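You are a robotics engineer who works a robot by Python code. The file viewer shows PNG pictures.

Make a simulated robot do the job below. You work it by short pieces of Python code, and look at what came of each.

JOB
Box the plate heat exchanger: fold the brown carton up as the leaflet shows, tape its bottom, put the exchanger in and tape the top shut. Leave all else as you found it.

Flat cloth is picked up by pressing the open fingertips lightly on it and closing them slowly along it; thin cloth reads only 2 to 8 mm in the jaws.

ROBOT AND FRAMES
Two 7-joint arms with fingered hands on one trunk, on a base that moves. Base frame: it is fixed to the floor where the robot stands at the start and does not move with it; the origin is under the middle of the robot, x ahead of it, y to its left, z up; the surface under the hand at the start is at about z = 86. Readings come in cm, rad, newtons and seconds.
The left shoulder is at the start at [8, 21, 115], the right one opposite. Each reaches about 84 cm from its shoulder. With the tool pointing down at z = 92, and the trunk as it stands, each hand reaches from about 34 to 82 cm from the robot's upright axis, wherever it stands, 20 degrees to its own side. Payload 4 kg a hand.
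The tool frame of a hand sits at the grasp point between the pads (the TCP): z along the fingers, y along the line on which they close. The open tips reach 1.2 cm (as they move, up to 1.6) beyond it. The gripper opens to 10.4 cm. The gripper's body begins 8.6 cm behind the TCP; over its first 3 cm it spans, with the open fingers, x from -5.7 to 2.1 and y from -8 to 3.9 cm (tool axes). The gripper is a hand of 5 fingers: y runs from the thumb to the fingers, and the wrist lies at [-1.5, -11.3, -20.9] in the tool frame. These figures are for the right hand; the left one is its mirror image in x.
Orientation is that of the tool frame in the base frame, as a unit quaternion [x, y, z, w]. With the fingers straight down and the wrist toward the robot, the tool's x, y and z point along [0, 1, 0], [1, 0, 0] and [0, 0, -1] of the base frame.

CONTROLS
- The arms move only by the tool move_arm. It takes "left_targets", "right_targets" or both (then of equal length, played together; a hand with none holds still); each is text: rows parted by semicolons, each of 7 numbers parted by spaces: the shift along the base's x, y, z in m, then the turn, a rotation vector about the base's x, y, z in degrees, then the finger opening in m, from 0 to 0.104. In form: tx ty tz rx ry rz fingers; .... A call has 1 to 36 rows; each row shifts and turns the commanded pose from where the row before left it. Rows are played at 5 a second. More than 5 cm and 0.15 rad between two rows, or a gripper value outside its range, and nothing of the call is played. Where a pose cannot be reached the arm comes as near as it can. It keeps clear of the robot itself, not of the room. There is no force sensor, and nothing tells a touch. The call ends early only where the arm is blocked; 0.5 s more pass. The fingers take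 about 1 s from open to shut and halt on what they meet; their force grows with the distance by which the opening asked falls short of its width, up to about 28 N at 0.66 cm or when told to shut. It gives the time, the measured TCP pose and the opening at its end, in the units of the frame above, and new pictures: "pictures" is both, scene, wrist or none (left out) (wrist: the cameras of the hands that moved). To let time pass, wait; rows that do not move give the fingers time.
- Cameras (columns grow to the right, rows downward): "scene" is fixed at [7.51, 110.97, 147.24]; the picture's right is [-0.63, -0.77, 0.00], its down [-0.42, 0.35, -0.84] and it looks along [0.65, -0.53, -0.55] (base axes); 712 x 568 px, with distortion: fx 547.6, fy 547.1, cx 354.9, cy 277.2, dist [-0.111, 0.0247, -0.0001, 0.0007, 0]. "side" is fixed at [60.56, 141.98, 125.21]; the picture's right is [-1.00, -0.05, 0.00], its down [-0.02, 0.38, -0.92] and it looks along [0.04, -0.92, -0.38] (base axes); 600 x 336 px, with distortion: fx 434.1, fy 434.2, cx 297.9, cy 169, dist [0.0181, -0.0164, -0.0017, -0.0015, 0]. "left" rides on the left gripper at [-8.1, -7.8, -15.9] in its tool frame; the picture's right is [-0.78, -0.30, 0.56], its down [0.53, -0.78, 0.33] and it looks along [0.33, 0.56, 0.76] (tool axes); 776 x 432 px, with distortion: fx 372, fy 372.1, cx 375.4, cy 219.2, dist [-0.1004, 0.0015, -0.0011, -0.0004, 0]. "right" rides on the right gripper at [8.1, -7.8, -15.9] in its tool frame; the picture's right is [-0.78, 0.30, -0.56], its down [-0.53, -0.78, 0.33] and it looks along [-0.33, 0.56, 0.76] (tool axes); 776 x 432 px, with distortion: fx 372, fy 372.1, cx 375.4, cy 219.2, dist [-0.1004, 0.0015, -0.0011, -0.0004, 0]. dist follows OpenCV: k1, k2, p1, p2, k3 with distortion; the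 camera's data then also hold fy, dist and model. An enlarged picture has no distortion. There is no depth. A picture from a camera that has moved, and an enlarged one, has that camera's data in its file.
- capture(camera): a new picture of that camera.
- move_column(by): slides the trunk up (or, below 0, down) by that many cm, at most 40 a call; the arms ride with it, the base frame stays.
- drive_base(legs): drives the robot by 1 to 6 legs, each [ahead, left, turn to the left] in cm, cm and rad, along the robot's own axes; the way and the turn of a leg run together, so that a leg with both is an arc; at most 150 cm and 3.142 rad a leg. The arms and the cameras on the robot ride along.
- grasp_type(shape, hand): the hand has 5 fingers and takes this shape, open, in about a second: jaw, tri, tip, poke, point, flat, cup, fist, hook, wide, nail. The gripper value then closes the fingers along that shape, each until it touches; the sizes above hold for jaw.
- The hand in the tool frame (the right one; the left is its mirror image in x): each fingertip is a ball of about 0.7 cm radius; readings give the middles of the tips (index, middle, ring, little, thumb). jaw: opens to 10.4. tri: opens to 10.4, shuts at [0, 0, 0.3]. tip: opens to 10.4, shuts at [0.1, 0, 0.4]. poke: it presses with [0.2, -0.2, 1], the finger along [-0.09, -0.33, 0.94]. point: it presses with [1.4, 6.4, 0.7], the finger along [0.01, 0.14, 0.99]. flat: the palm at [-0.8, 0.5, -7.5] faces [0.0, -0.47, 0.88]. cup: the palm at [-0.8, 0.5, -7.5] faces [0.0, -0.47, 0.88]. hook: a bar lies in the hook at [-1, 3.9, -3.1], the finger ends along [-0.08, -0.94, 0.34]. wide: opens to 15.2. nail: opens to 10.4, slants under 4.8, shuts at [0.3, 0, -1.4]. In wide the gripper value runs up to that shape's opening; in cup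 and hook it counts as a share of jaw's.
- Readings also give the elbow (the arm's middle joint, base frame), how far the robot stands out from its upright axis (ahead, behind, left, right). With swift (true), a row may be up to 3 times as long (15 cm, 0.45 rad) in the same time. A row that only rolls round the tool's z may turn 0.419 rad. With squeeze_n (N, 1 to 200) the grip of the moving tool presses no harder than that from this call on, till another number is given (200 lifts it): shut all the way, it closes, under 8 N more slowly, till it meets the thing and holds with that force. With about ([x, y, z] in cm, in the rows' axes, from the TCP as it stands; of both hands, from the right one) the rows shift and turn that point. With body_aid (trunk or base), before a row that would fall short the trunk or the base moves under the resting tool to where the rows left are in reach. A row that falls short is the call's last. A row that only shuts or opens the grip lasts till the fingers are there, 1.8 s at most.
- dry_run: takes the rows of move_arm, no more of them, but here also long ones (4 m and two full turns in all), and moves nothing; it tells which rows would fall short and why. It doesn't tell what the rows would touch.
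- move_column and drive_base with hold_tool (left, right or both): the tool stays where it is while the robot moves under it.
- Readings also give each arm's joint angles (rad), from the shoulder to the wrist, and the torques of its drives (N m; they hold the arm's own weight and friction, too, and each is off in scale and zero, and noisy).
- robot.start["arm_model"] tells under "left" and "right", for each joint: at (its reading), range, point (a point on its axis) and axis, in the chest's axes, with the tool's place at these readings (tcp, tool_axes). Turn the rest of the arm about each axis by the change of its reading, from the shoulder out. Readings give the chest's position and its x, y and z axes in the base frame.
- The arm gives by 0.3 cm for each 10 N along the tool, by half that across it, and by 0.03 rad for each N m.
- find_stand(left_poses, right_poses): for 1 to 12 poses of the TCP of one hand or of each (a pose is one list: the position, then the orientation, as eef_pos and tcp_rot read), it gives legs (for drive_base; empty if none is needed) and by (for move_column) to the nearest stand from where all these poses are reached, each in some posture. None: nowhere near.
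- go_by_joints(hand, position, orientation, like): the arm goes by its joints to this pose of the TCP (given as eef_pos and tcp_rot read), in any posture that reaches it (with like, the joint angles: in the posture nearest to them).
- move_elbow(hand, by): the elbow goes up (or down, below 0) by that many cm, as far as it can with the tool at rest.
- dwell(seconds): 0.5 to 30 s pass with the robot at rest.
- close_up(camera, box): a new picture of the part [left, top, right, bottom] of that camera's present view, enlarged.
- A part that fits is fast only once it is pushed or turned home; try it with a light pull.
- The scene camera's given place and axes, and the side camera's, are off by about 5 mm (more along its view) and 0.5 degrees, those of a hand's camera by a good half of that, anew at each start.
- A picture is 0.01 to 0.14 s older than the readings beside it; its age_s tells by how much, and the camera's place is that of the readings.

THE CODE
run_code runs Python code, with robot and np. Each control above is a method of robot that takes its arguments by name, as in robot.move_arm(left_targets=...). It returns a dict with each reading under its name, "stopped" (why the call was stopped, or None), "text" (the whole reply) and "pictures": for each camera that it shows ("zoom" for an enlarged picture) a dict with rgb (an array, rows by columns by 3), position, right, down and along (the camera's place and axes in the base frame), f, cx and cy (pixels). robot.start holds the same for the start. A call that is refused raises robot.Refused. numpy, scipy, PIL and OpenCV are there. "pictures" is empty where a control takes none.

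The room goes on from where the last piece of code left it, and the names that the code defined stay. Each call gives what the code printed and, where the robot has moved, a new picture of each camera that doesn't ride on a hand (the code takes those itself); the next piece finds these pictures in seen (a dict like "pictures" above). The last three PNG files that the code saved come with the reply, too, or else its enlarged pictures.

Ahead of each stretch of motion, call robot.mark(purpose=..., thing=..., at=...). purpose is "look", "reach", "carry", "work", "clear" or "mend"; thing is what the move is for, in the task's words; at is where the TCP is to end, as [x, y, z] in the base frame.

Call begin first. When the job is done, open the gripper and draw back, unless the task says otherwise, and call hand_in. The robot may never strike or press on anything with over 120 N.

Request:
begin()

```text
The code runs in /workdir/runs/start0.
time_s: 0.0
left_eef_pos: [41.71, 39.57, 105.09]
left_tcp_rot: [0.707, 0.707, -0.002, 0.0]
left_width: 10.39
left_shape: jaw
left_fingertips: [[-0.55, 5.8, 0.23], [1.09, 5.91, 0.37], [2.76, 6.02, 0.01], [4.3, 5.76, -1.98], [0.03, -5.92, 0.24]]
left_joint angles: [1.161, 1.073, -0.497, 1.897, 1.011, -2.014, 0.084]
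left_joint torques: [-0.14, 9.79, 2.7, 1.81, -0.06, 1.17, 0.02]
left_elbow: [17.32, 44.69, 99.31]
right_eef_pos: [59.65, -3.53, 103.56]
right_tcp_rot: [0.707, 0.707, -0.001, -0.001]
right_width: 10.36
right_shape: jaw
right_fingertips: [[0.63, 5.81, 0.3], [-1.09, 5.85, 0.43], [-2.75, 5.87, 0.03], [-4.32, 5.67, -1.93], [-0.01, -5.91, 0.23]]
right_joint angles: [-0.454, 1.11, 0.117, 1.365, -0.337, -1.833, 0.173]
right_joint torques: [0.27, 14.83, -0.66, 4.42, -0.06, 0.87, 0.04]
right_elbow: [30.81, -9.53, 99.75]
trunk travel left (down, up): [-52.5, 31.5]
robot x, y, heading: [0.06, -0.03, -0.002]
stands out: [67.2, 27.0, 51.8, 29.5]
chest position: [0.25, 0.37, 114.92]
chest axes: [[1.0, 0.0, -0.0026], [0.0, 1.0, -0.0014], [0.0026, 0.0014, 1.0]]
at 0 s; pictures: scene, side
```

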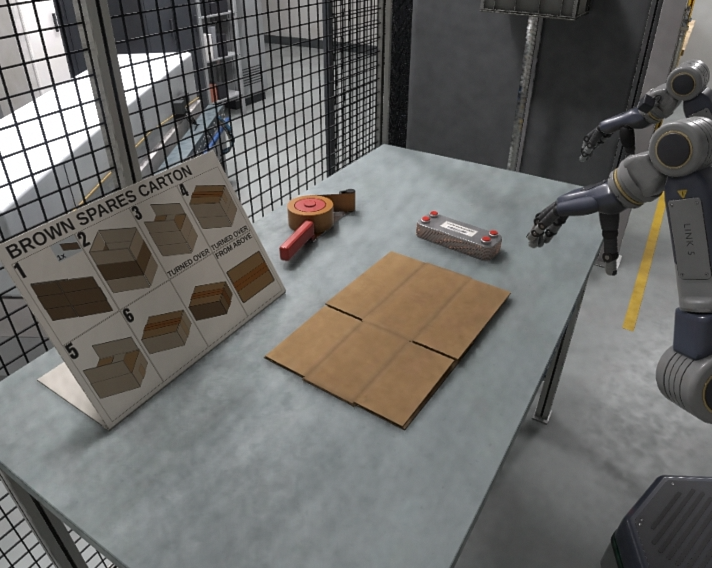

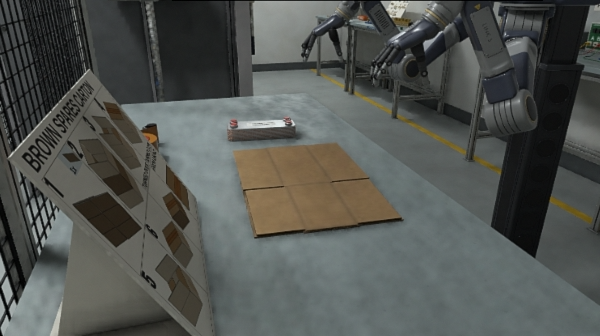

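```python
import numpy as np, cv2
from PIL import Image
print(robot.start.keys())
print(robot.start["arm_model"])
def save(p,name):
    Image.fromarray(np.asarray(p['rgb']).astype(np.uint8)).save(name)
r=robot.close_up(camera='scene',box=[0,140,300,440])
print(r['text'])
z=r['pictures']['zoom']; print({k:(v if k!='rgb' else v.shape) for k,v in z.items()})
save(z,'a.png')
r=robot.close_up(camera='scene',box=[250,230,530,440]); save(r['pictures']['zoom'],'b.png')
r=robot.close_up(camera='scene',box=[260,170,380,280]); save(r['pictures']['zoom'],'c.png')
```

```text
dict_keys(['stopped', 'text', 'time_s', 'left_eef_pos', 'left_tcp_rot', 'left_width', 'left_shape', 'left_fingertips', 'left_joint angles', 'left_joint torques', 'left_elbow', 'right_eef_pos', 'right_tcp_rot', 'right_width', 'right_shape', 'right_fingertips', 'right_joint angles', 'right_joint torques', 'right_elbow', 'trunk travel left (down, up)', 'robot x, y, heading', 'stands out', 'chest position', 'chest axes', 'pictures', 'arm_model'])
{'left': {'at': [1.15995, 1.07355, -0.49759, 1.89752, 1.01055, -2.01394, 0.08343], 'range': [[-1.8675, 1.8675], [-1.15192, 2.16421], [-2.56563, 2.56563], [0.03491, 2.56563], [-2.86234, 2.86234], [-2.00713, 2.00713], [-3.00197, 3.00197]], 'point': [[7.68, 20.82, 7.06], [7.7, 20.83, 0.06], [10.87, 28.09, -4.21], [17.06, 44.64, -15.73], [20.41, 42.26, -6.83], [29.75, 40.7, 11.24], [33.98, 40.71, 5.66]], 'axis': [[-0.0026, -0.0014, 1.0], [0.9168, -0.3994, 0.0018], [-0.3523, -0.8065, 0.4749], [0.7157, -0.5591, -0.4185], [-0.4581, 0.0765, -0.8856], [-0.0663, -0.9965, -0.0518], [-0.6044, -0.0012, 0.7967]], 'slides': [False, False, False, False, False, False, False], 'tcp': [41.16, 39.23, -9.65], 'tool_axes': [[-0.0001, 1.0, 0.0014], [1.0, 0.0001, 0.0033], [0.0033, 0.0014, -1.0]]},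 'right': {'at': [-0.45448, 1.1102, 0.11729, 1.36537, -0.33632, -1.83277, 0.17366], 'range': [[-1.8675, 1.8675], [-1.15192, 2.16421], [-2.56563, 2.56563], [0.03491, 2.56563], [-2.86234, 2.86234], [-2.00713, 2.00713], [-3.00197, 3.00197]], 'point': [[7.68, -21.18, 7.0], [7.7, -21.17, 0.0], [14.95, -17.62, -3.98], [30.99, -9.52, -15.04], [35.36, -8.66, -6.3], [47.61, -5.28, 9.65], [51.85, -5.27, 4.08]], 'axis': [[0.0026, 0.0014, -1.0], [0.4391, -0.8985, -0.0001], [0.806, 0.3939, -0.4419], [0.3896, -0.915, -0.105], [0.6007, 0.166, 0.782], [0.1374, -0.9851, 0.1036], [0.6052, 0.0006, -0.7961]], 'slides': [False, False, False, False, False, False, False], 'tcp': [59.05, -3.76, -11.22], 'tool_axes': [[0.0002, 1.0, 0.001], [1.0, -0.0002, 0.0042], [0.0042, 0.001, -1.0]]}}
1.80 times; it has an f, cx and cy of its own
{'position': array([  7.51, 110.97, 147.24]), 'right': array([-0.6339, -0.7734,  0.    ]), 'down': array([-0.4238,  0.3473, -0.8366]), 'along': array([ 0.647 , -0.5303, -0.5479]), 'f': 983.9, 'cx': 707.5, 'cy': 260.5, 'age_s': 0.05, 'rgb': (571, 712, 3)}
at 0 s; pictures: a.png, b.png, c.png
```

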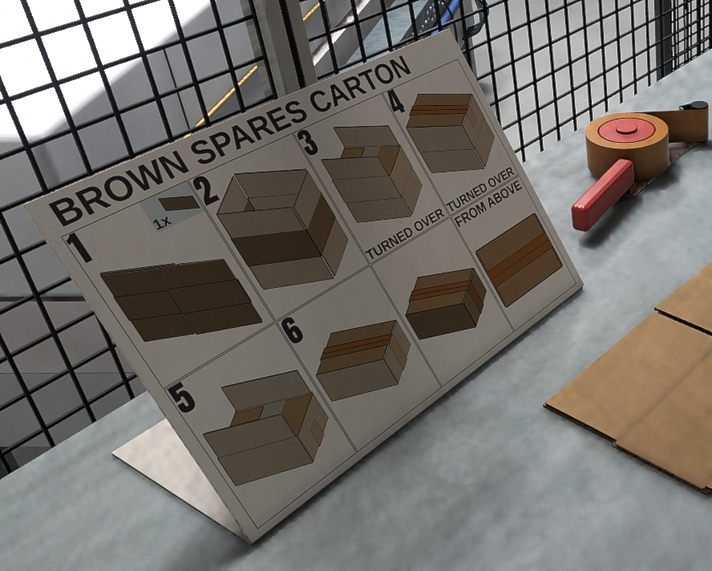

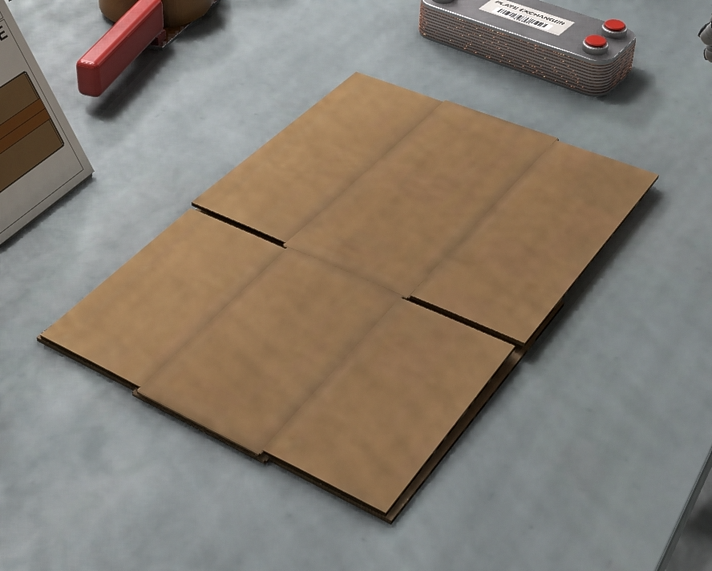

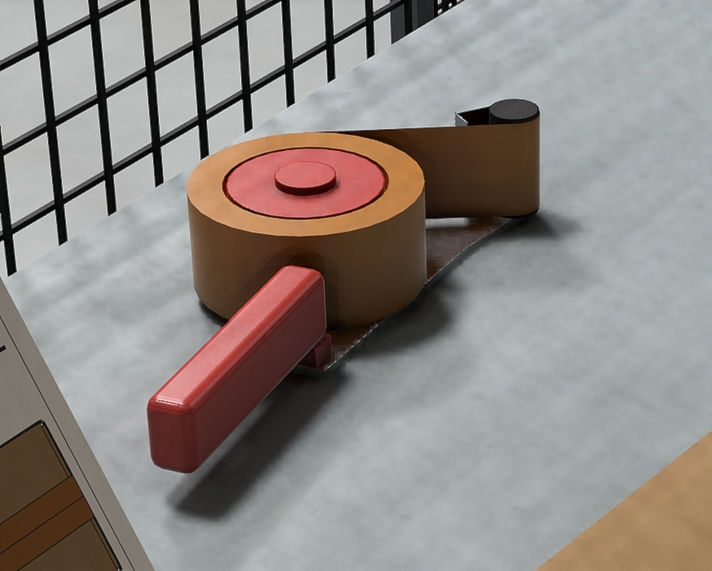

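```python
r=robot.close_up(camera='scene',box=[10,210,170,340]); save(r['pictures']['zoom'],'a.png')
r=robot.close_up(camera='scene',box=[130,170,290,320]); save(r['pictures']['zoom'],'b.png')
r=robot.close_up(camera='scene',box=[60,290,220,420]); save(r['pictures']['zoom'],'c.png')
```

```text
at 0 s; pictures: a.png, b.png, c.png
```

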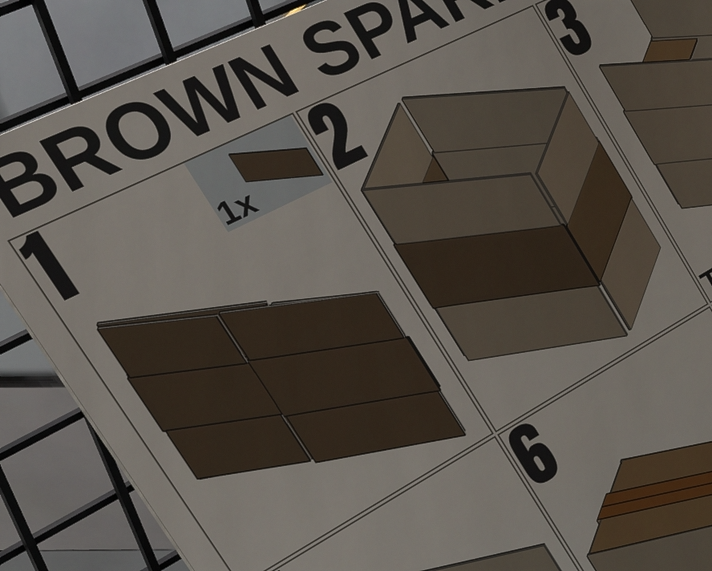

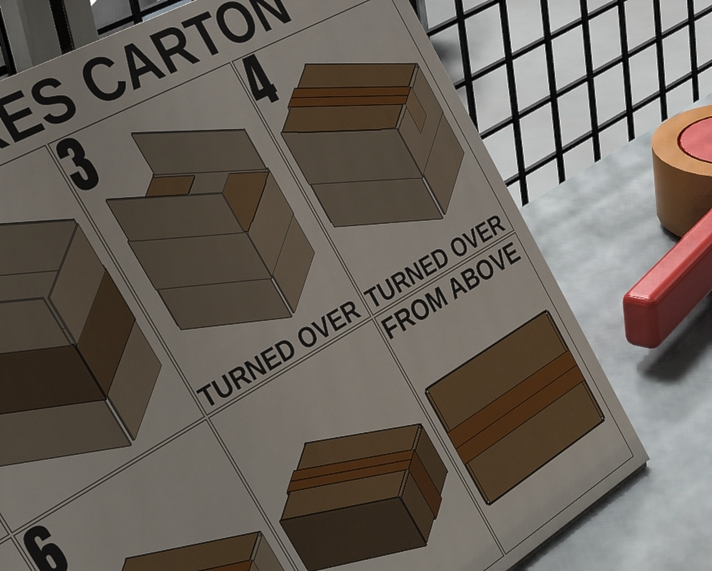

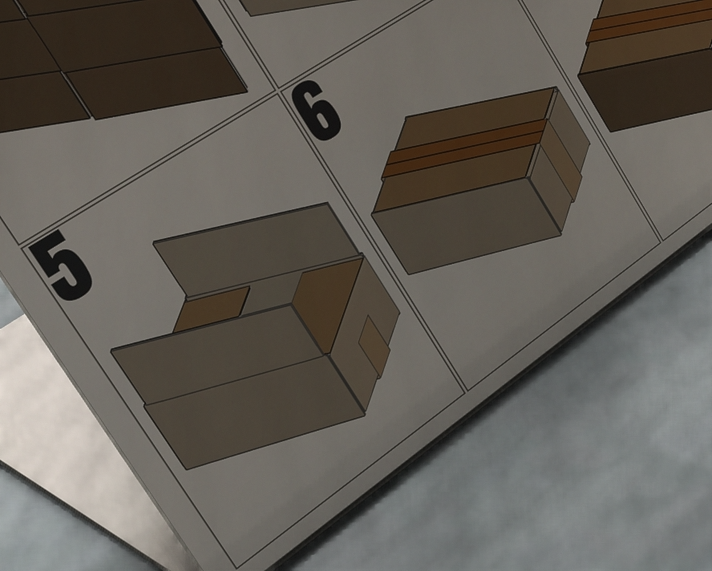

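```python
r=robot.close_up(camera='side',box=[215,130,415,245]); save(r['pictures']['zoom'],'a.png')
r=robot.close_up(camera='side',box=[120,100,320,190]); save(r['pictures']['zoom'],'b.png')
r=robot.close_up(camera='scene',box=[400,195,520,275]); save(r['pictures']['zoom'],'c.png')
```

```text
at 0 s; pictures: a.png, b.png, c.png
```

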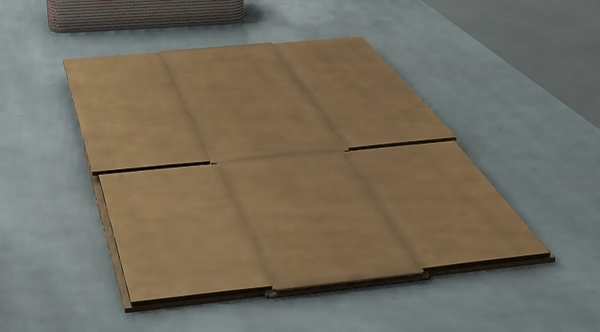

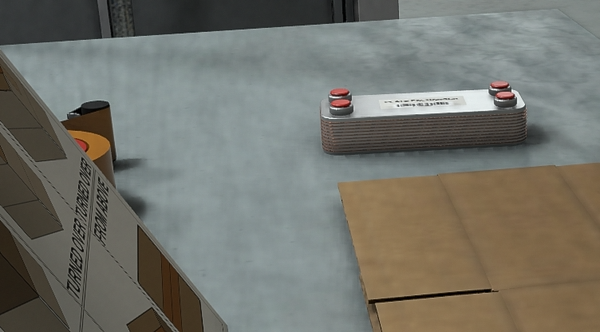

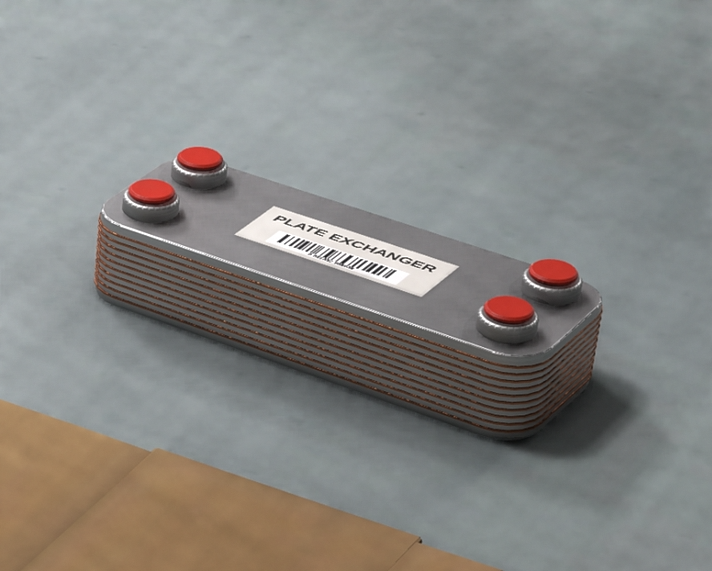

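```python
r=robot.capture(camera='left'); pl=r['pictures']['left']; save(pl,'a.png'); print({k:(v if k!='rgb' else v.shape) for k,v in pl.items()})
r=robot.capture(camera='right'); pr=r['pictures']['right']; save(pr,'b.png'); print({k:(v if k!='rgb' else v.shape) for k,v in pr.items()})
print({k:(v if k!='rgb' else v.shape) for k,v in robot.start['pictures']['scene'].items()})
```

```text
{'position': array([ 33.97,  31.52, 120.95]), 'right': array([-0.2975, -0.7774, -0.5543]), 'down': array([-0.7777,  0.5341, -0.3316]), 'along': array([ 0.5538,  0.3324, -0.7634]), 'f': 372.0, 'cx': 375.4, 'cy': 219.2, 'fy': 372.1, 'dist': array([-0.1004,  0.0015, -0.0011, -0.0004,  0.    ]), 'model': 'radial', 'age_s': 0.039, 'rgb': (432, 776, 3)}
{'position': array([ 51.74,   4.7 , 119.37]), 'right': array([ 0.2949, -0.7754,  0.5583]), 'down': array([-0.7775, -0.5345, -0.3315]), 'along': array([ 0.5555, -0.3363, -0.7606]), 'f': 372.0, 'cx': 375.4, 'cy': 219.2, 'fy': 372.1, 'dist': array([-0.1004,  0.0015, -0.0011, -0.0004,  0.    ]), 'model': 'radial', 'age_s': 0.048, 'rgb': (432, 776, 3)}
{'position': array([  7.51, 110.97, 147.24]), 'right': array([-0.6339, -0.7734,  0.    ]), 'down': array([-0.4238,  0.3473, -0.8366]), 'along': array([ 0.647 , -0.5303, -0.5479]), 'f': 547.6, 'cx': 354.9, 'cy': 277.2, 'fy': 547.1, 'dist': array([-1.11e-01,  2.47e-02, -1.00e-04,  7.00e-04,  0.00e+00]), 'model': 'radial', 'age_s': 0.05, 'rgb': (568, 712, 3)}
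at 0 s; pictures: a.png, b.png
```

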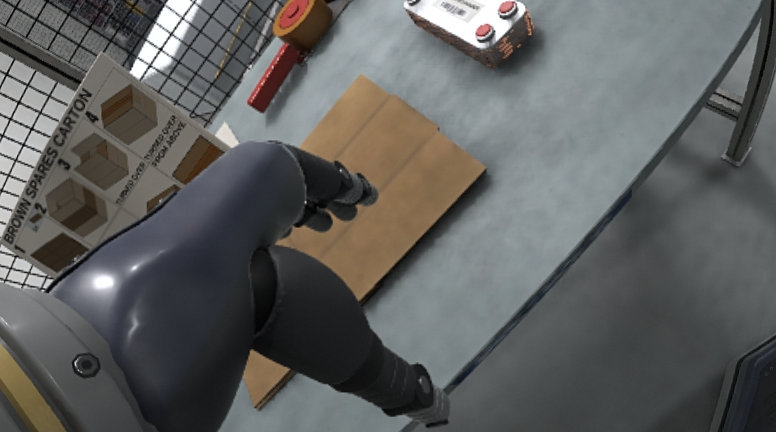

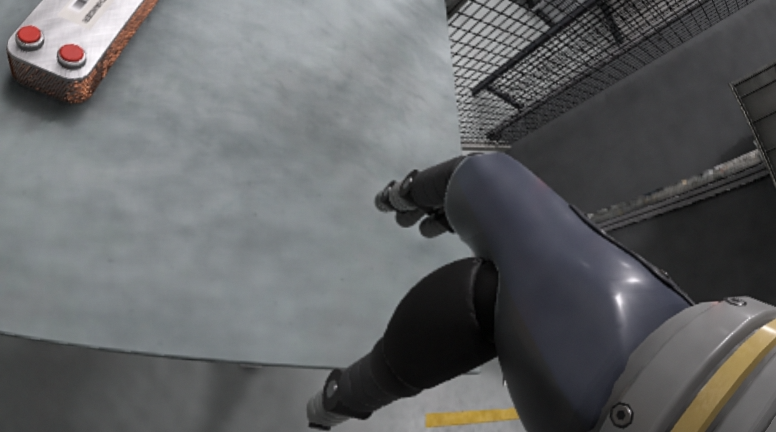

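```python
from scipy.spatial.transform import Rotation as Rot
np.set_printoptions(precision=2,suppress=True,linewidth=150)
def ray(p,u,v):
    fy=p.get('fy',p['f'])
    if 'dist' in p:
        K=np.array([[p['f'],0,p['cx']],[0,fy,p['cy']],[0,0,1.]])
        x,y=cv2.undistortPointsIter(np.array([[[u,v]]],float),K,np.array(p['dist'],float),None,None,(3,100,1e-9))[0,0]
    else:
        x=(u-p['cx'])/p['f']; y=(v-p['cy'])/fy
    d=x*np.array(p['right'])+y*np.array(p['down'])+np.array(p['along'])
    return np.array(p['position'],float),d/np.linalg.norm(d)
def onz(p,u,v,z):
    o,d=ray(p,u,v); return o+d*(z-o[2])/d[2]
def onplane(p,u,v,P,n):
    o,d=ray(p,u,v); n=np.array(n,float); return o+d*((np.array(P)-o)@n)/(d@n)
def tri(*obs):
    A=np.zeros((3,3));b=np.zeros(3);rs=[]
    for p,u,v in obs:
        o,d=ray(p,u,v);M=np.eye(3)-np.outer(d,d);A+=M;b+=M@o;rs.append((o,M))
    X=np.linalg.solve(A,b)
    return X,np.array([np.linalg.norm(M@(X-o)) for o,M in rs])
def proj(p,X):
    X=np.atleast_2d(np.array(X,float))-np.array(p['position'])
    x=X@np.array(p['right']);y=X@np.array(p['down']);z=X@np.array(p['along'])
    x=x/z;y=y/z
    if 'dist' in p:
        k1,k2,p1,p2,k3=p['dist'];r2=x*x+y*y;s=1+k1*r2+k2*r2**2+k3*r2**3
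        x,y=x*s+2*p1*x*y+p2*(r2+2*x*x),y*s+p1*(r2+2*y*y)+2*p2*x*y
    return np.c_[p['f']*x+p['cx'],p.get('fy',p['f'])*y+p['cy']]
def zoom(cam,box,name=None):
    z=robot.close_up(camera=cam,box=box)['pictures']['zoom']
    if name: save(z,name)
    return z
zs=zoom('scene',[250,230,530,440]); zd=zoom('side',[215,130,415,245])
pts={'far-right(x+,y-)':((358,72),(64,59)),'near-right':((658,176),(362,37)),'near-left bot':((391,522),(555,261)),'near-left top':((388,513),(550,253)),'far-left bot':((38,341),(125,311)),'far-left top':((41,334),(131,300)),
'slot far':((286,246),(213,162)),'slot near':((405,296),(347,150)),'slot far edge':((192,203),(92,171)),'slot near edge':((526,343),(456,138)),'wall left far':((133,391),(272,290)),'wall left near':((264,457),(424,273)),'wall right far':((443,100),(160,51)),'wall right near':((558,139),(272,42))}
for k,(a,b) in pts.items():
    X,e=tri((zs,*a),(zd,*b)); print(k,X,e,onz(zs,*a,86.6))
S=robot.start['pictures']['scene'];D=robot.start['pictures']['side']
print('table',[onz(S,*q,86) for q in [(385,145),(452,566),(580,280),(120,566),(0,468),(0,382),(260,210)]])
print('leaflet',[onz(S,*q,86) for q in [(108,428),(286,293),(38,379)]])
print(tri((pl,361,74),(zs,358,72),(zd,64,59)),tri((pl,487,170),(zs,658,176),(zd,362,37)),tri((pl,257,408),(zs,388,513),(zd,550,253)))
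```

```text
far-right(x+,y-) [81.37 40.14 87.36] [0.16 0.16] [82.05 39.44 86.6 ]
near-right [55.17 32.95 87.32] [0.15 0.15] [55.58 32.2  86.6 ]
near-left bot [44.36 71.47 85.91] [0.08 0.08] [43.87 71.99 86.6 ]
near-left top [44.69 71.43 86.41] [0.13 0.13] [44.45 71.67 86.6 ]
far-left bot [70.68 78.89 85.91] [0.23 0.23] [69.67 79.43 86.6 ]
far-left top [70.33 78.79 86.65] [0.19 0.19] [70.14 78.91 86.6 ]
slot far [66.83 60.48 87.15] [0.2 0.2] [67.11 60.22 86.6 ]
slot near [57.21 57.97 87.26] [0.1 0.1] [57.64 57.49 86.6 ]
slot far edge [75.22 62.62 87.25] [0.22 0.22] [75.64 62.3  86.6 ]
slot near edge [48.93 55.01 87.07] [0.11 0.11] [49.14 54.69 86.6 ]
wall left far [62.11 77.08 86.54] [0.19 0.19] [61.83 77.26 86.6 ]
wall left near [52.79 73.98 86.16] [0.19 0.19] [52.26 74.42 86.6 ]
wall right far [73.21 38.03 87.52] [0.11 0.11] [74.07 37.04 86.6 ]
wall right near [63.37 35.02 87.43] [0.15 0.15] [63.95 34.16 86.6 ]
table [array([134.66,  -5.96,  86.  ]), array([25.74, 81.58, 86.  ]), array([49.59, 16.48, 86.  ]), array([ 49.69, 111.75,  86.  ]), array([ 73.66, 120.39,  86.  ]), array([ 92.48, 116.8 ,  86.  ]), array([119.05,  50.58,  86.  ])]
leaflet [array([ 71.52, 105.42,  86.  ]), array([84.01, 65.72, 86.  ]), array([ 89.21, 111.35,  86.  ])]
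(array([81.56, 39.89, 87.36]), array([0.29, 0.32, 0.09])) (array([55.33, 32.57, 87.2 ]), array([0.21, 0.26, 0.16])) (array([44.8 , 71.4 , 86.41]), array([0.19, 0.21, 0.11]))
at 0 s; pictures: 013_zoom.png, 014_zoom.png
```

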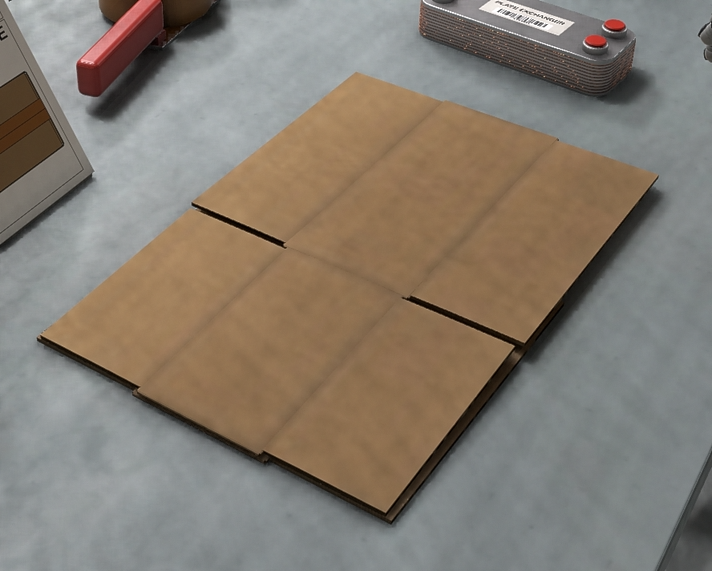

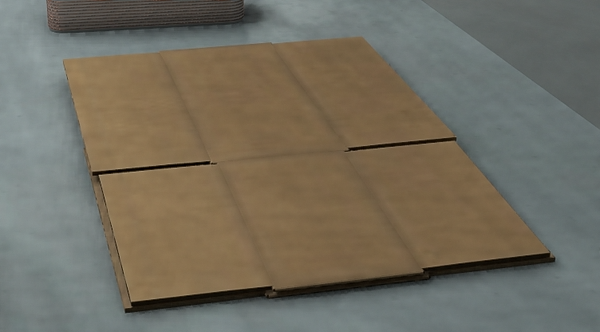

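```python
import time
z1=zoom('scene',[325,175,375,225],'a.png')
z2=zoom('left',[230,0,370,120],'b.png')
z3=zoom('scene',[390,330,500,435],'c.png')
```

```text
at 0 s; pictures: a.png, b.png, c.png
```

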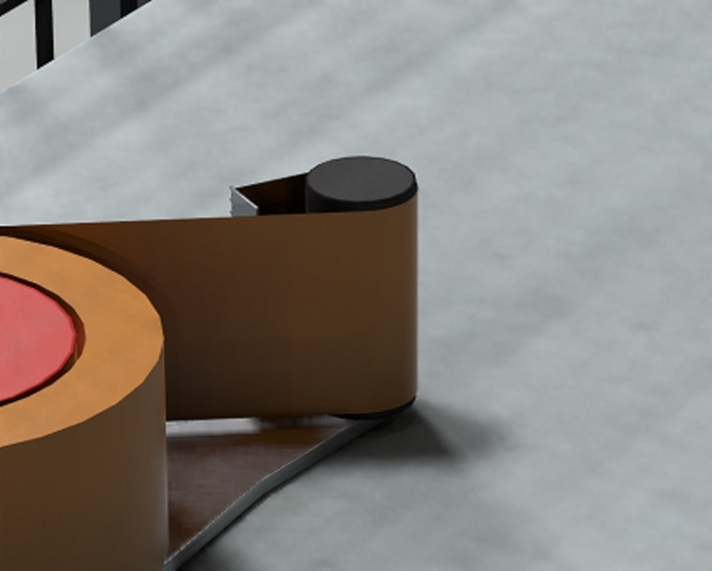

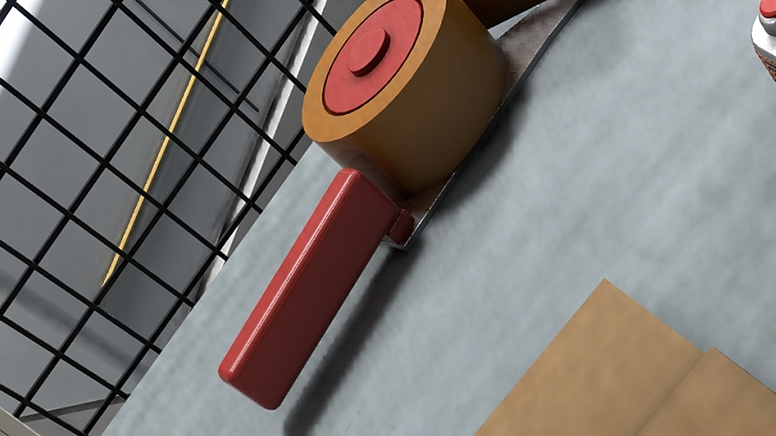

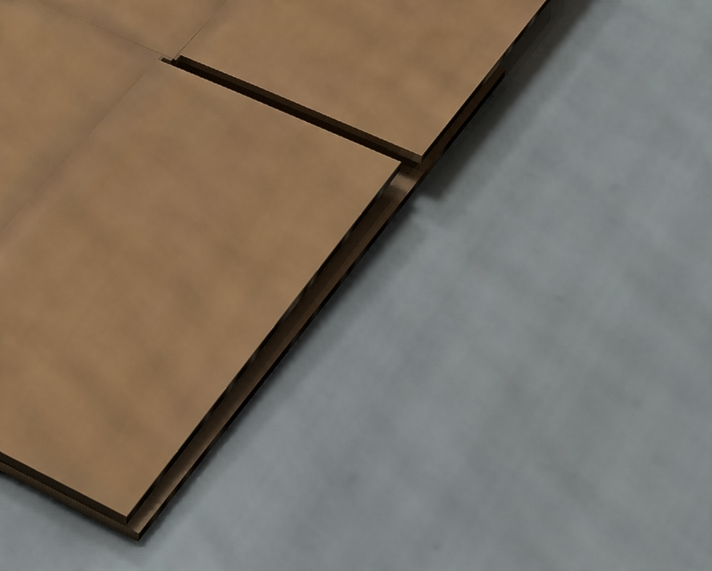

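```python
z4=zoom('side',[245,195,345,245],'a.png')
z5=zoom('side',[290,0,470,100],'b.png')
z6=zoom('scene',[515,100,712,260],'c.png')
```

```text
at 0 s; pictures: a.png, b.png, c.png
```

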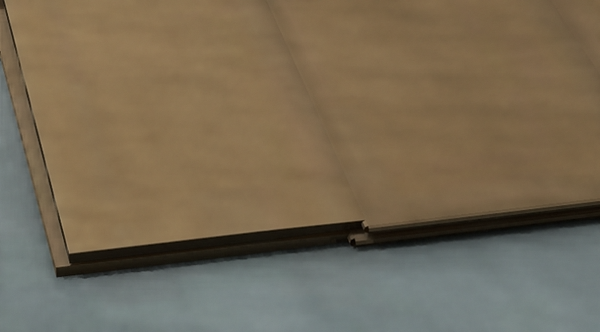

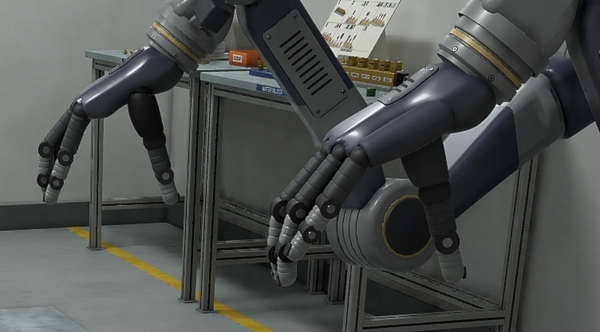

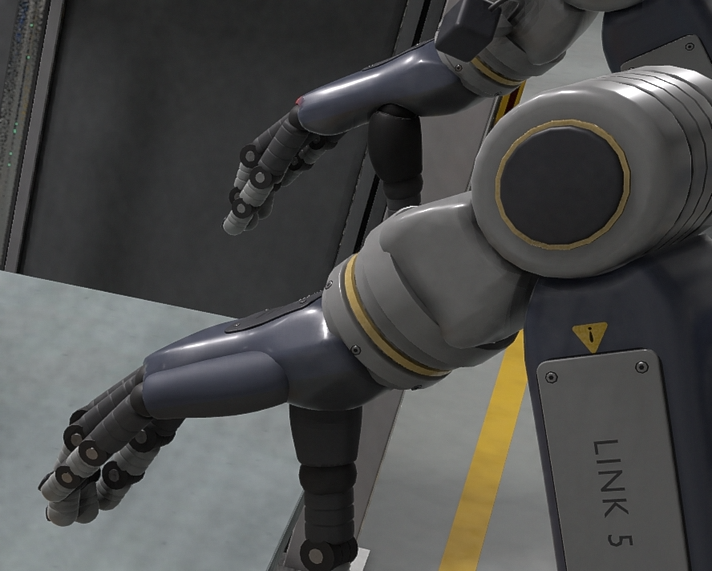

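```python
zg=zoom('scene',[260,170,380,280]); ze=zoom('scene',[400,195,520,275]); ze2=zoom('side',[120,100,320,190])
print('roller top',tri((zg,514,109),(ze2,93,104)))
print('hub',tri((zg,305,175),(z2,369,52)))
print('handle end top',tri((zg,172,404),(z2,226,372)), 'end bottom',tri((zg,176,468),(z2,274,405)))
print('handle front top',tri((zg,303,270),(z2,350,171)))
print('plate corner',tri((zg,325,374),(z2,406,248)))
for k,(a,b) in {'p1':((152,190),(341,103)),'p2':((199,157),(340,92)),'p3':((509,307),(505,95)),'p4':((552,270),(499,85))}.items(): print(k,tri((ze,*a),(ze2,*b)))
def R_of(q): return Rot.from_quat(q).as_matrix()
st=robot.start
for h in ['left','right']:
    T=np.array(st[h+'_eef_pos'])+np.array(st[h+'_fingertips'])@R_of(st[h+'_tcp_rot']).T
    print(h,T,proj(z5,T),proj(z6,T))
import os
print(os.cpu_count())
try:
    import mujoco; print('mujoco there')
except Exception as e: print(e)
try:
    import matplotlib; print('mpl')
except Exception as e: print(e)
```

```text
roller top (array([104.12,  33.27,  91.74]), array([0.21, 0.21]))
hub (array([104.95,  44.85,  91.42]), array([0.14, 0.14]))
handle end top (array([93.34, 59.79, 90.14]), array([0.23, 0.23])) end bottom (array([93.46, 59.78, 86.96]), array([0.15, 0.15]))
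handle front top (array([99.55, 48.89, 90.12]), array([0.21, 0.21]))
plate corner (array([97.58, 49.35, 85.94]), array([0.24, 0.24]))
p1 (array([83.2 , 28.13, 90.64]), array([0.13, 0.13]))
p2 (array([83.91, 24.78, 90.71]), array([0.12, 0.12]))
p3 (array([68.44, 24.76, 90.62]), array([0.12, 0.12]))
p4 (array([69.25, 21.29, 90.6 ]), array([0.1, 0.1]))
left [[ 47.51  39.02 104.85]
 [ 47.62  40.66 104.7 ]
 [ 47.73  42.33 105.06]
 [ 47.48  43.88 107.04]
 [ 35.79  39.6  104.87]] [[276.79 269.57]
 [277.77 276.33]
 [279.29 276.1 ]
 [287.79 251.18]
 [446.54 272.41]] [[ 93.69 489.19]
 [ 71.06 501.48]
 [ 49.49 505.03]
 [ 41.6  480.17]
 [314.22 592.71]]
right [[ 65.46  -2.9  103.24]
 [ 65.5   -4.62 103.11]
 [ 65.52  -6.28 103.51]
 [ 65.33  -7.85 105.47]
 [ 53.74  -3.54 103.35]] [[ 43.   199.33]
 [ 43.19 197.99]
 [ 43.56 191.38]
 [ 46.11 169.21]
 [162.44 198.08]] [[226.33 219.91]
 [239.22 215.82]
 [253.5  204.64]
 [275.37 172.7 ]
 [398.91 267.38]]
2
mujoco there
No module named 'matplotlib'
at 0 s; pictures: 021_zoom.png, 022_zoom.png, 023_zoom.png
```

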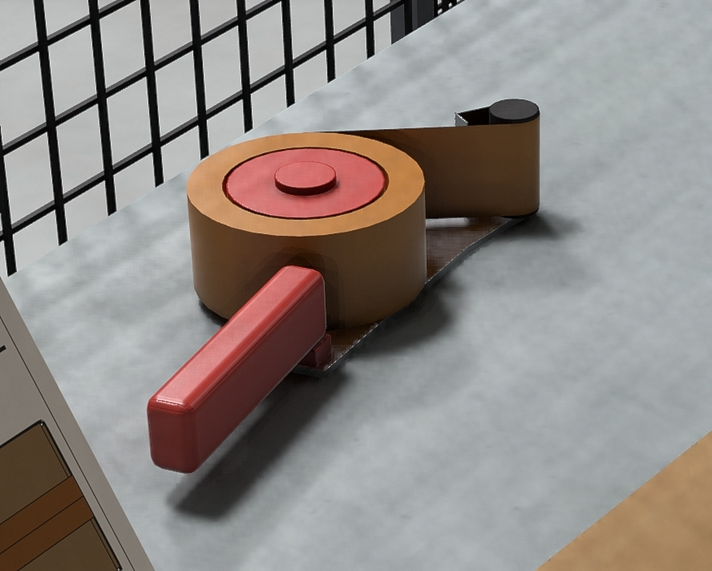

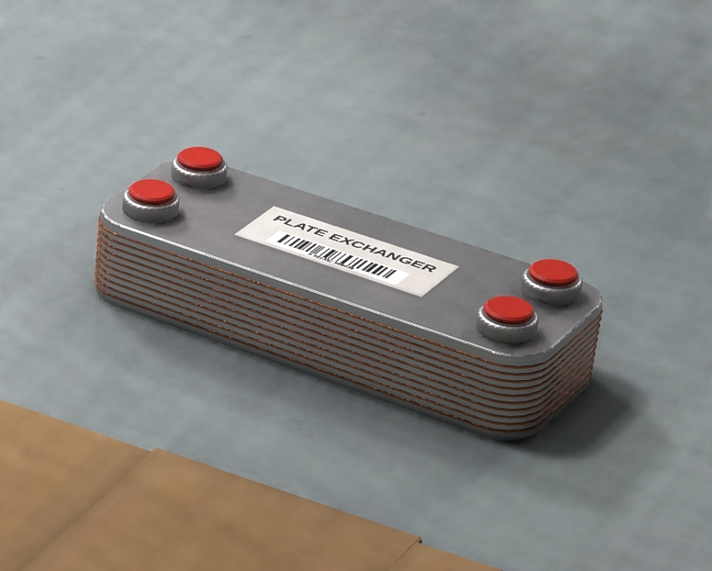

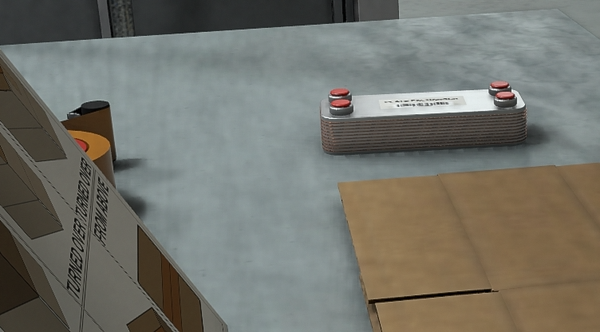

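```python
from PIL import ImageDraw
def tips(st,h): return np.array(st[h+'_eef_pos'])+np.array(st[h+'_fingertips'])@R_of(st[h+'_tcp_rot']).T
def crop_view(cam,X,half=50,base=None):
    p=base or robot.start['pictures'][cam]
    u,v=proj(p,X)[0]; H,W=p['rgb'].shape[:2]
    hw=half; hh=half*H/W
    box=[int(max(0,u-hw)),int(max(0,v-hh)),int(min(W,u+hw)),int(min(H,v+hh))]
    return zoom(cam,box)
def tile(ims,cols):
    w=max(i.size[0] for i in ims);h=max(i.size[1] for i in ims)
    rows=(len(ims)+cols-1)//cols
    out=Image.new('RGB',(w*cols,h*rows))
    for k,i in enumerate(ims): out.paste(i,((k%cols)*w,(k//cols)*h))
    return out
def patch(z,X,s=60,k=3,rad=0.7):
    u,v=proj(z,X)[0]; im=Image.fromarray(z['rgb'].astype(np.uint8))
    u0,v0=int(round(u))-s,int(round(v))-s
    im=im.crop((u0,v0,u0+2*s,v0+2*s)).resize((2*s*k,2*s*k),Image.BICUBIC)
    im=im.point(lambda x:min(255,int(255*(x/255)**0.7)))
    d=ImageDraw.Draw(im); rr=rad*z['f']/((X-z['position'])@z['along'])*k
    cu,cv=(u-u0+.5)*k,(v-v0+.5)*k
    d.ellipse([cu-rr,cv-rr,cu+rr,cv+rr],outline=(255,0,0))
    return im
TL=tips(st,'left');TR=tips(st,'right')
cal_items=[('scene',TL[4]),('scene',TL[2]),('scene',TR[0]),('side',TL[4]),('side',TR[4]),('side',TR[0])]
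cal_z=[crop_view(c,X,50) for c,X in cal_items]
tile([patch(z,X,50,3) for z,(c,X) in zip(cal_z,cal_items)],3).save('a.png')
def draw_tips(p,T):
    im=Image.fromarray(p['rgb'].astype(np.uint8)).resize((p['rgb'].shape[1]*2,p['rgb'].shape[0]*2),Image.BICUBIC); d=ImageDraw.Draw(im)
    for X in T:
        u,v=(proj(p,X)[0]+.5)*2; rr=2*.7*p['f']/((X-p['position'])@p['along']); d.ellipse([u-rr,v-rr,u+rr,v+rr],outline=(255,0,0))
    return im
tile([draw_tips(pl,TL).crop((550,250,1050,864)),draw_tips(pr,TR).crop((500,250,1000,864))],2).save('b.png')
print([ (z['f'],z['cx'],z['cy']) for z in cal_z])
```

```text
[(3632.5, -1353.5, 348.3), (3753.5, -855.0, 538.6), (3614.6, -1171.1, 1102.7), (2576.1, -441.7, 680.5), (2583.5, 61.2, 812.6), (2583.5, 275.2, 812.6)]
at 0 s; pictures: a.png, b.png
```

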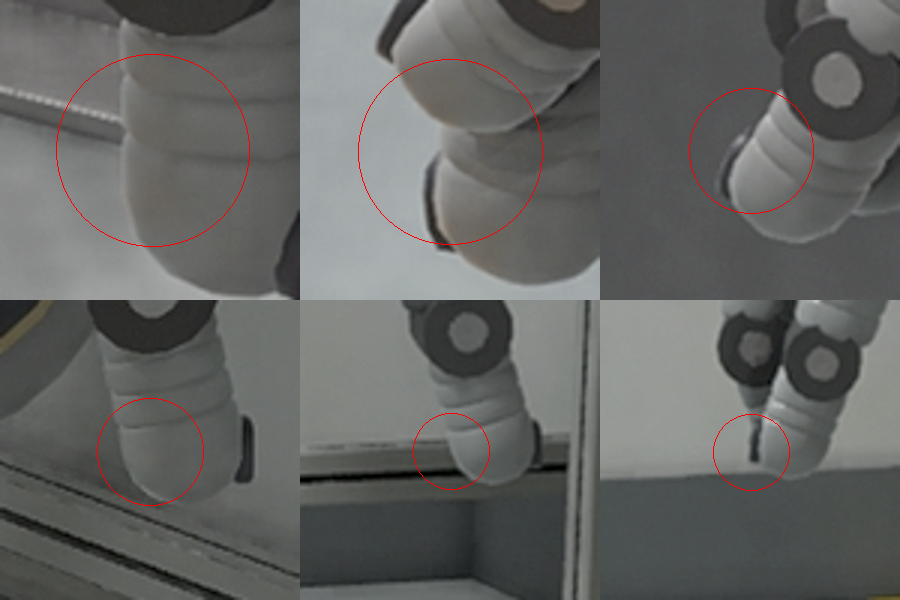

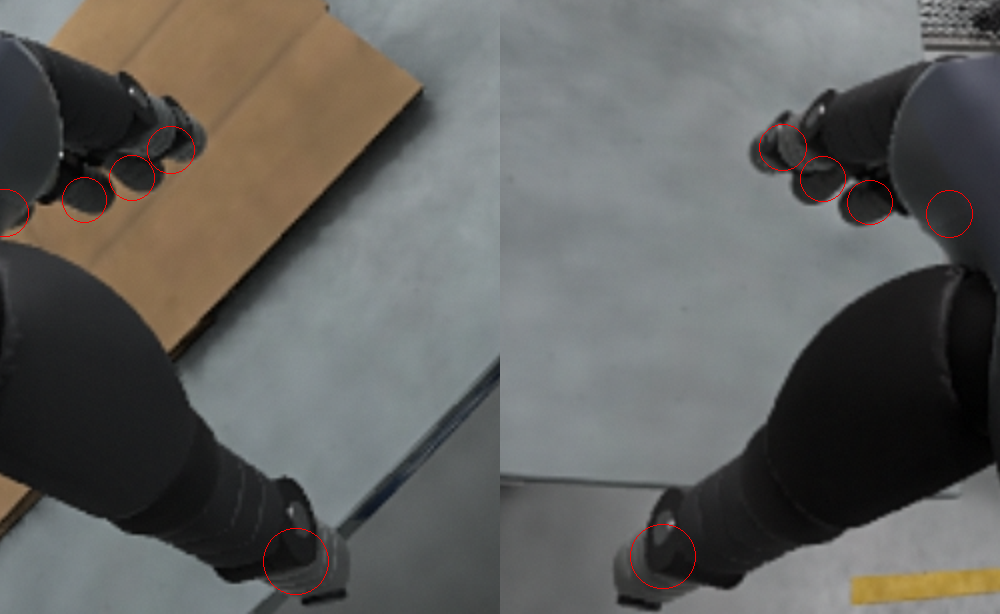

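```python
from scipy.optimize import least_squares
CORR={c:np.zeros(6) for c in ['scene','side','left','right']}
def corr(p,c,x=None):
    x=CORR[c] if x is None else x
    R=np.c_[p['right'],p['down'],p['along']]
    U,_,Vt=np.linalg.svd(R);R=U@Vt
    q=dict(p); q['position']=np.array(p['position'])+R@x[:3]
    R2=R@Rot.from_rotvec(np.radians(x[3:])).as_matrix()
    q['right'],q['down'],q['along']=R2.T
    return q
KNOWN=[] # (cam,p,u,v,X,sigma_cm)
for z,(c,X),(du,dv) in zip(cal_z,cal_items,[(20,12),(19,12),(14,9),(10,-3),(13,-3),(14,-4)]):
    u,v=proj(z,X)[0]; KNOWN.append((c,z,u+du,v+dv,X,0.15))
TIES=[]
for k,(a,b) in pts.items():
    TIES.append([('scene',zs,*a),('side',zd,*b)])
TIES[0].append(('left',z2,605,279)); TIES[1].append(('left',pl,486.5,170)); TIES[3].append(('left',pl,257,408)); TIES[12].append(('left',z2,712,348))
TIES+= [[('scene',zg,514,109),('side',ze2,93,104)],[('scene',zg,305,175),('left',z2,369,52)],[('scene',zg,325,374),('left',z2,406,248)],
 [('scene',ze,152,190),('side',ze2,341,103)],[('scene',ze,199,157),('side',ze2,340,92)],[('scene',ze,509,307),('side',ze2,505,95),('left',pl,484,31),('right',pr,29.5,35)],[('scene',ze,552,270),('side',ze2,499,85),('left',pl,507,7),('right',pr,71,53)]]
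def bundle():
    cams=list(CORR)
    X0=np.array([tri(*[(corr(p,c),u,v) for c,p,u,v in t])[0] for t in TIES])
    def res(x):
        C={c:x[6*i:6*i+6] for i,c in enumerate(cams)}; P=x[24:].reshape(-1,3); r=[]
        for c in cams:
            s=1 if c in('scene','side') else .55
            r+=list(C[c]/(s*np.array([.4,.4,.7,.4,.4,.4])))
        for c,p,u,v,X,sg in KNOWN:
            q=corr(p,c,C[c]); d=(X-q['position'])@q['along']; r+=list((proj(q,X)[0]-[u,v])*d/q['f']/sg)
        for t,X in zip(TIES,P):
            for c,p,u,v in t:
                q=corr(p,c,C[c]); d=(X-q['position'])@q['along']; r+=list((proj(q,X)[0]-[u,v])*d/q['f']/0.1)
        return np.array(r)
    s=least_squares(res,np.r_[np.concatenate([CORR[c] for c in cams]),X0.ravel()],loss='soft_l1')
    for i,c in enumerate(cams): CORR[c]=s.x[6*i:6*i+6]
    return s.x[24:].reshape(-1,3),s
P,s=bundle()
print(CORR,np.abs(s.fun).max(),s.cost)
for k,X in zip(list(pts)+['roller','hub','plate','p1','p2','p3','p4'],P): print(k,X)
```

```text
{'scene': array([-0.22, -0.19,  0.23,  0.04, -0.05, -0.01]), 'side': array([ 0.1 ,  0.15, -0.1 , -0.03, -0.27, -0.24]), 'left': array([-0.13,  0.11,  0.32, -0.06, -0.16, -0.04]), 'right': array([ 0.25, -0.16,  0.3 ,  0.04,  0.12,  0.11])} 1.5164253071534322 7.803003301703704
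far-right(x+,y-) [81.88 40.17 87.28]
near-right [55.65 32.89 87.22]
near-left bot [44.69 71.59 85.97]
near-left top [45.02 71.56 86.48]
far-left bot [70.97 79.02 85.9 ]
far-left top [70.63 78.91 86.64]
slot far [67.22 60.54 87.1 ]
slot near [57.59 58.03 87.23]
slot far edge [75.63 62.67 87.17]
slot near edge [49.32 55.07 87.06]
wall left far [62.4  77.2  86.56]
wall left near [53.1  74.11 86.2 ]
wall right far [73.88 37.58 87.21]
wall right near [63.88 34.94 87.31]
roller [104.93  33.01  91.47]
hub [104.89  45.25  91.59]
plate [97.52 49.71 86.17]
p1 [83.86 27.92 90.44]
p2 [84.59 24.54 90.5 ]
p3 [69.03 24.57 90.44]
p4 [69.84 21.1  90.45]
at 0 s; pictures: none, as the robot has not moved
```

```python
AM=robot.start['arm_model']
def rv(v): return Rot.from_rotvec(np.radians(np.array(v,float))).as_matrix()
def Rx(d): return rv([d,0,0])
def Ry(d): return rv([0,d,0])
def Rz(d): return rv([0,0,d])
def ortho(R):
    U,_,Vt=np.linalg.svd(R);return U@Vt
KM={}
for h in AM:
    m=AM[h]; ax=np.array(m['axis']);ax/=np.linalg.norm(ax,axis=1)[:,None]
    KM[h]=dict(at=np.array(m['at']),lo=np.array(m['range'])[:,0],hi=np.array(m['range'])[:,1],pt=np.array(m['point']),ax=ax,tcp=np.array(m['tcp']),R=ortho(np.array(m['tool_axes']).T))
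def _rod(a,t):
    K=np.array([[0,-a[2],a[1]],[a[2],0,-a[0]],[-a[1],a[0],0]]);return np.eye(3)+np.sin(t)*K+(1-np.cos(t))*K@K
def fk(h,q):
    m=KM[h];R=np.eye(3);t=np.zeros(3);P=[];A=[]
    for i in range(7):
        P.append(R@m['pt'][i]+t);A.append(R@m['ax'][i])
        Ri=_rod(m['ax'][i],q[i]-m['at'][i]);t=t+R@(m['pt'][i]-Ri@m['pt'][i]);R=R@Ri
    return R@m['tcp']+t,R@m['R'],np.array(P),np.array(A)
def ik(h,p,R,q0,it=60,qref=None,wn=0.0):
    m=KM[h];q=np.array(q0,float)
    for k in range(it):
        x,Rc,P,A=fk(h,q)
        e=np.r_[(p-x)/30,Rot.from_matrix(R@Rc.T).as_rotvec()]
        J=np.vstack([np.cross(A,x-P).T/30,A.T])
        free=np.ones(7,bool)
        for _ in range(2):
            Jf=J*free; Ji=Jf.T@np.linalg.inv(Jf@Jf.T+1e-4*np.eye(6)); dq=Ji@e
            if wn and k<it-8:
                mid=(m['lo']+m['hi'])/2;hr=(m['hi']-m['lo'])/2; g=-((q-mid)/hr)**5
                dq=dq+wn*((np.eye(7)-Ji@Jf)@(g*free))
            bad=((q<=m['lo']+1e-6)&(dq<0))|((q>=m['hi']-1e-6)&(dq>0))
            if not bad.any(): break
            free&=~bad
        s=np.abs(dq).max(); 
        if s>.3: dq*=.3/s
        q=np.clip(q+dq,m['lo'],m['hi'])
        if np.linalg.norm(e)<1e-4 and not wn: break
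    x,Rc,P,A=fk(h,q)
    return q,np.linalg.norm(p-x),np.degrees(np.linalg.norm(Rot.from_matrix(R@Rc.T).as_rotvec())),P
PSI=15.7; WO=np.array([63.3,55.9,0.]); WR=Rz(PSI)
def w2b(p): return WO+np.array(p,float)@WR.T
def b2w(p): return (np.array(p,float)-WO)@WR
for k,X in zip(list(pts)+['roller','hub','plate','p1','p2','p3','p4'],P): print(k,b2w(X))
print('handle',b2w([93.4,59.9,90.1]),b2w([99.6,49.1,90.1]))
print('table edge',b2w([25.74,81.58,86]),b2w([49.59,16.48,86]),'far',b2w([119,50.6,86]),b2w([92.5,116.8,86]))
print('leaflet',b2w([71.5,105.4,86]),b2w([84,65.7,86]))
R0=np.array([[0,1,0],[1,0,0],[0,0,-1.]]) # tool down, wrist to robot (columns = tool axes)
def chk(h,pw,Rw,base,q0=None,wn=.15,show=True):
    # base=(a,b,chest z,yaw deg) in W
    Rb=Rz(base[3]); c=np.array([base[0],base[1],base[2]])
    q,ep,er,Pp=ik(h,Rb.T@(np.array(pw)-c),Rb.T@Rw,KM[h]['at'] if q0 is None else q0,wn=wn)
    Pw=Pp@Rb.T+c
    if show: print(h,'q',q,'err %.1f %.1f'%(ep,er),'elbow',Pw[3],'wrist',Pw[5])
    return q,ep,er,Pw
for cz in [105,115,125]:
  for ba in [-60]:
    base=(ba,0,cz,0); print(base)
    chk('right',[0,-21.5,87],R0,base); chk('right',[0,4,102],R0,base)
    Rl=Rz(-90)@Ry(15)@R0; chk('left',np.array([0,21,86.7])-Rl@[1,10.6,-2],Rl,base)
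    Rl=Rz(-90)@Ry(-90)@R0; chk('left',[0,21,94.5],Rl,base)
    Rr=Rz(90)@Ry(-90)@R0; chk('right',[0,-4.5,94.5],Rr,base)
    print(Rl,Rr)
```

```text
far-right(x+,y-) [ 13.64 -20.17  87.28]
near-right [-13.59 -20.09  87.22]
near-left bot [-13.67  20.14  85.97]
near-left top [-13.37  20.02  86.48]
far-left bot [13.64 20.18 85.9 ]
far-left top [13.28 20.17 86.64]
slot far [ 5.03  3.41 87.1 ]
slot near [-4.92  3.6  87.23]
slot far edge [13.7   3.18 87.17]
slot near edge [-13.68   2.98  87.06]
wall left far [ 4.9  20.75 86.56]
wall left near [-4.89 20.29 86.2 ]
wall right far [  5.23 -20.5   87.21]
wall right near [ -5.11 -20.34  87.31]
roller [ 33.89 -33.3   91.47]
hub [ 37.15 -21.51  91.59]
plate [ 31.27 -15.22  86.17]
p1 [ 12.22 -32.5   90.44]
p2 [ 12.01 -35.95  90.5 ]
p3 [ -2.96 -31.71  90.44]
p4 [ -3.12 -35.27  90.45]
handle [30.06 -4.29 90.1 ] [ 33.11 -16.37  90.1 ]
table edge [-29.21  34.89  86.  ] [-23.87 -34.24  86.  ] far [ 52.19 -20.17  86.  ] [44.59 50.73 86.  ]
leaflet [21.29 45.43 86.  ] [22.58  3.83 86.  ]
(-60, 0, 105, 0)
right q [-0.27  0.95  0.47  1.5  -0.29 -1.71 -0.29] err 0.0 0.0 elbow [-30.01 -13.99  86.13] wrist [-11.35 -23.   107.92]
right q [-0.78  1.49  0.5   1.01 -0.84 -1.7   0.12] err 0.0 0.0 elbow [-31.7    0.35 100.9 ] wrist [-11.35   2.5  122.92]
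left q [ 0.61  1.56 -1.22  0.65  1.67 -1.75 -1.49] err 0.0 0.0 elbow [-28.75  39.49 104.09] wrist [  0.5   37.3  110.66]
left q [ 0.39  1.19 -0.74  0.03  2.86 -2.01 -1.66] err 1.0 3.1 elbow [-27.44  32.41  92.75] wrist [-0.11 41.31 83.91]
right q [-0.01  1.01  0.46  0.37  1.8  -1.82 -1.65] err 0.0 0.0 elbow [-27.74 -20.05  87.68] wrist [  1.49 -25.42  83.15]
[[ 1.  0.  0.]
 [ 0. -0. -1.]
 [ 0.  1. -0.]] [[-1.  0.  0.]
 [ 0.  0.  1.]
 [ 0.  1. -0.]]
(-60, 0, 115, 0)
right q [-0.19  0.68  0.35  1.48 -0.12 -1.49 -0.19] err 0.0 0.0 elbow [-35.21 -17.18  90.58] wrist [-11.35 -23.   107.92]
right q [-0.75  1.2   0.42  1.16 -0.66 -1.63  0.19] err 0.0 0.0 elbow [-32.91  -1.92 102.44] wrist [-11.35   2.5  122.92]
left q [ 0.61  1.35 -1.18  0.66  1.52 -1.63 -1.55] err 0.0 0.0 elbow [-29.39  38.97 107.98] wrist [  0.5   37.3  110.66]
left q [ 0.4   1.05 -0.83  0.03  2.86 -2.01 -1.81] err 3.5 7.7 elbow [-29.46  32.08  99.08] wrist [-3.7  40.52 86.07]
right q [ 0.08  1.02  0.54  0.03  1.58 -1.9  -1.96] err 1.7 2.5 elbow [-27.61 -21.97  97.85] wrist [ -0.95 -25.55  84.43]
[[ 1.  0.  0.]
 [ 0. -0. -1.]
 [ 0.  1. -0.]] [[-1.  0.  0.]
 [ 0.  0.  1.]
 [ 0.  1. -0.]]
(-60, 0, 125, 0)
right q [-0.17  0.52  0.32  1.35 -0.06 -1.2  -0.16] err 0.0 0.0 elbow [-39.35 -18.32  98.01] wrist [-11.35 -23.   107.92]
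right q [-0.68  0.94  0.28  1.2  -0.49 -1.5   0.32] err 0.0 0.0 elbow [-34.57  -6.17 105.9 ] wrist [-11.35   2.5  122.92]
left q [ 0.53  1.18 -1.06  0.5   1.33 -1.5  -1.7 ] err 0.0 0.0 elbow [-29.46  36.11 112.88] wrist [  0.5   37.3  110.66]
left q [ 0.42  0.93 -0.94  0.03  2.86 -2.01 -1.96] err 7.3 11.8 elbow [-31.71  31.91 106.16] wrist [-7.9  40.   89.69]
right q [ 0.09  0.89  0.42  0.03  1.65 -1.88 -2.09] err 5.3 7.8 elbow [-30.15 -22.34 104.69] wrist [ -5.37 -25.81  88.03]
[[ 1.  0.  0.]
 [ 0. -0. -1.]
 [ 0.  1. -0.]] [[-1.  0.  0.]
 [ 0.  0.  1.]
 [ 0.  1. -0.]]
at 0 s; pictures: none, as the robot has not moved
```

```python
Sc=corr(S,'scene')
for z in [20,30,40]: print(z,[onz(Sc,*q,z) for q in [(665,478),(612,540),(712,480)]])
print('leg',b2w(onz(Sc,541,420,0)), onz(Sc,541,420,0))
zoom('scene',[480,250,712,568],'a.png'); zoom('side',[400,0,600,336],'b.png');zoom('left',[560,0,776,432],'c.png')
```

```text
20 [array([ 23.63, -14.27,  20.  ]), array([23.87, 14.34, 20.  ]), array([ 13.98, -23.85,  20.  ])]
30 [array([22.39, -4.43, 30.  ]), array([22.61, 21.93, 30.  ]), array([ 13.5 , -13.26,  30.  ])]
40 [array([21.15,  5.4 , 40.  ]), array([21.36, 29.52, 40.  ]), array([13.02, -2.67, 40.  ])]
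leg [-16.87 -78.23   0.  ] [ 68.23 -23.97   0.  ]
at 0 s; pictures: a.png, b.png, c.png
```

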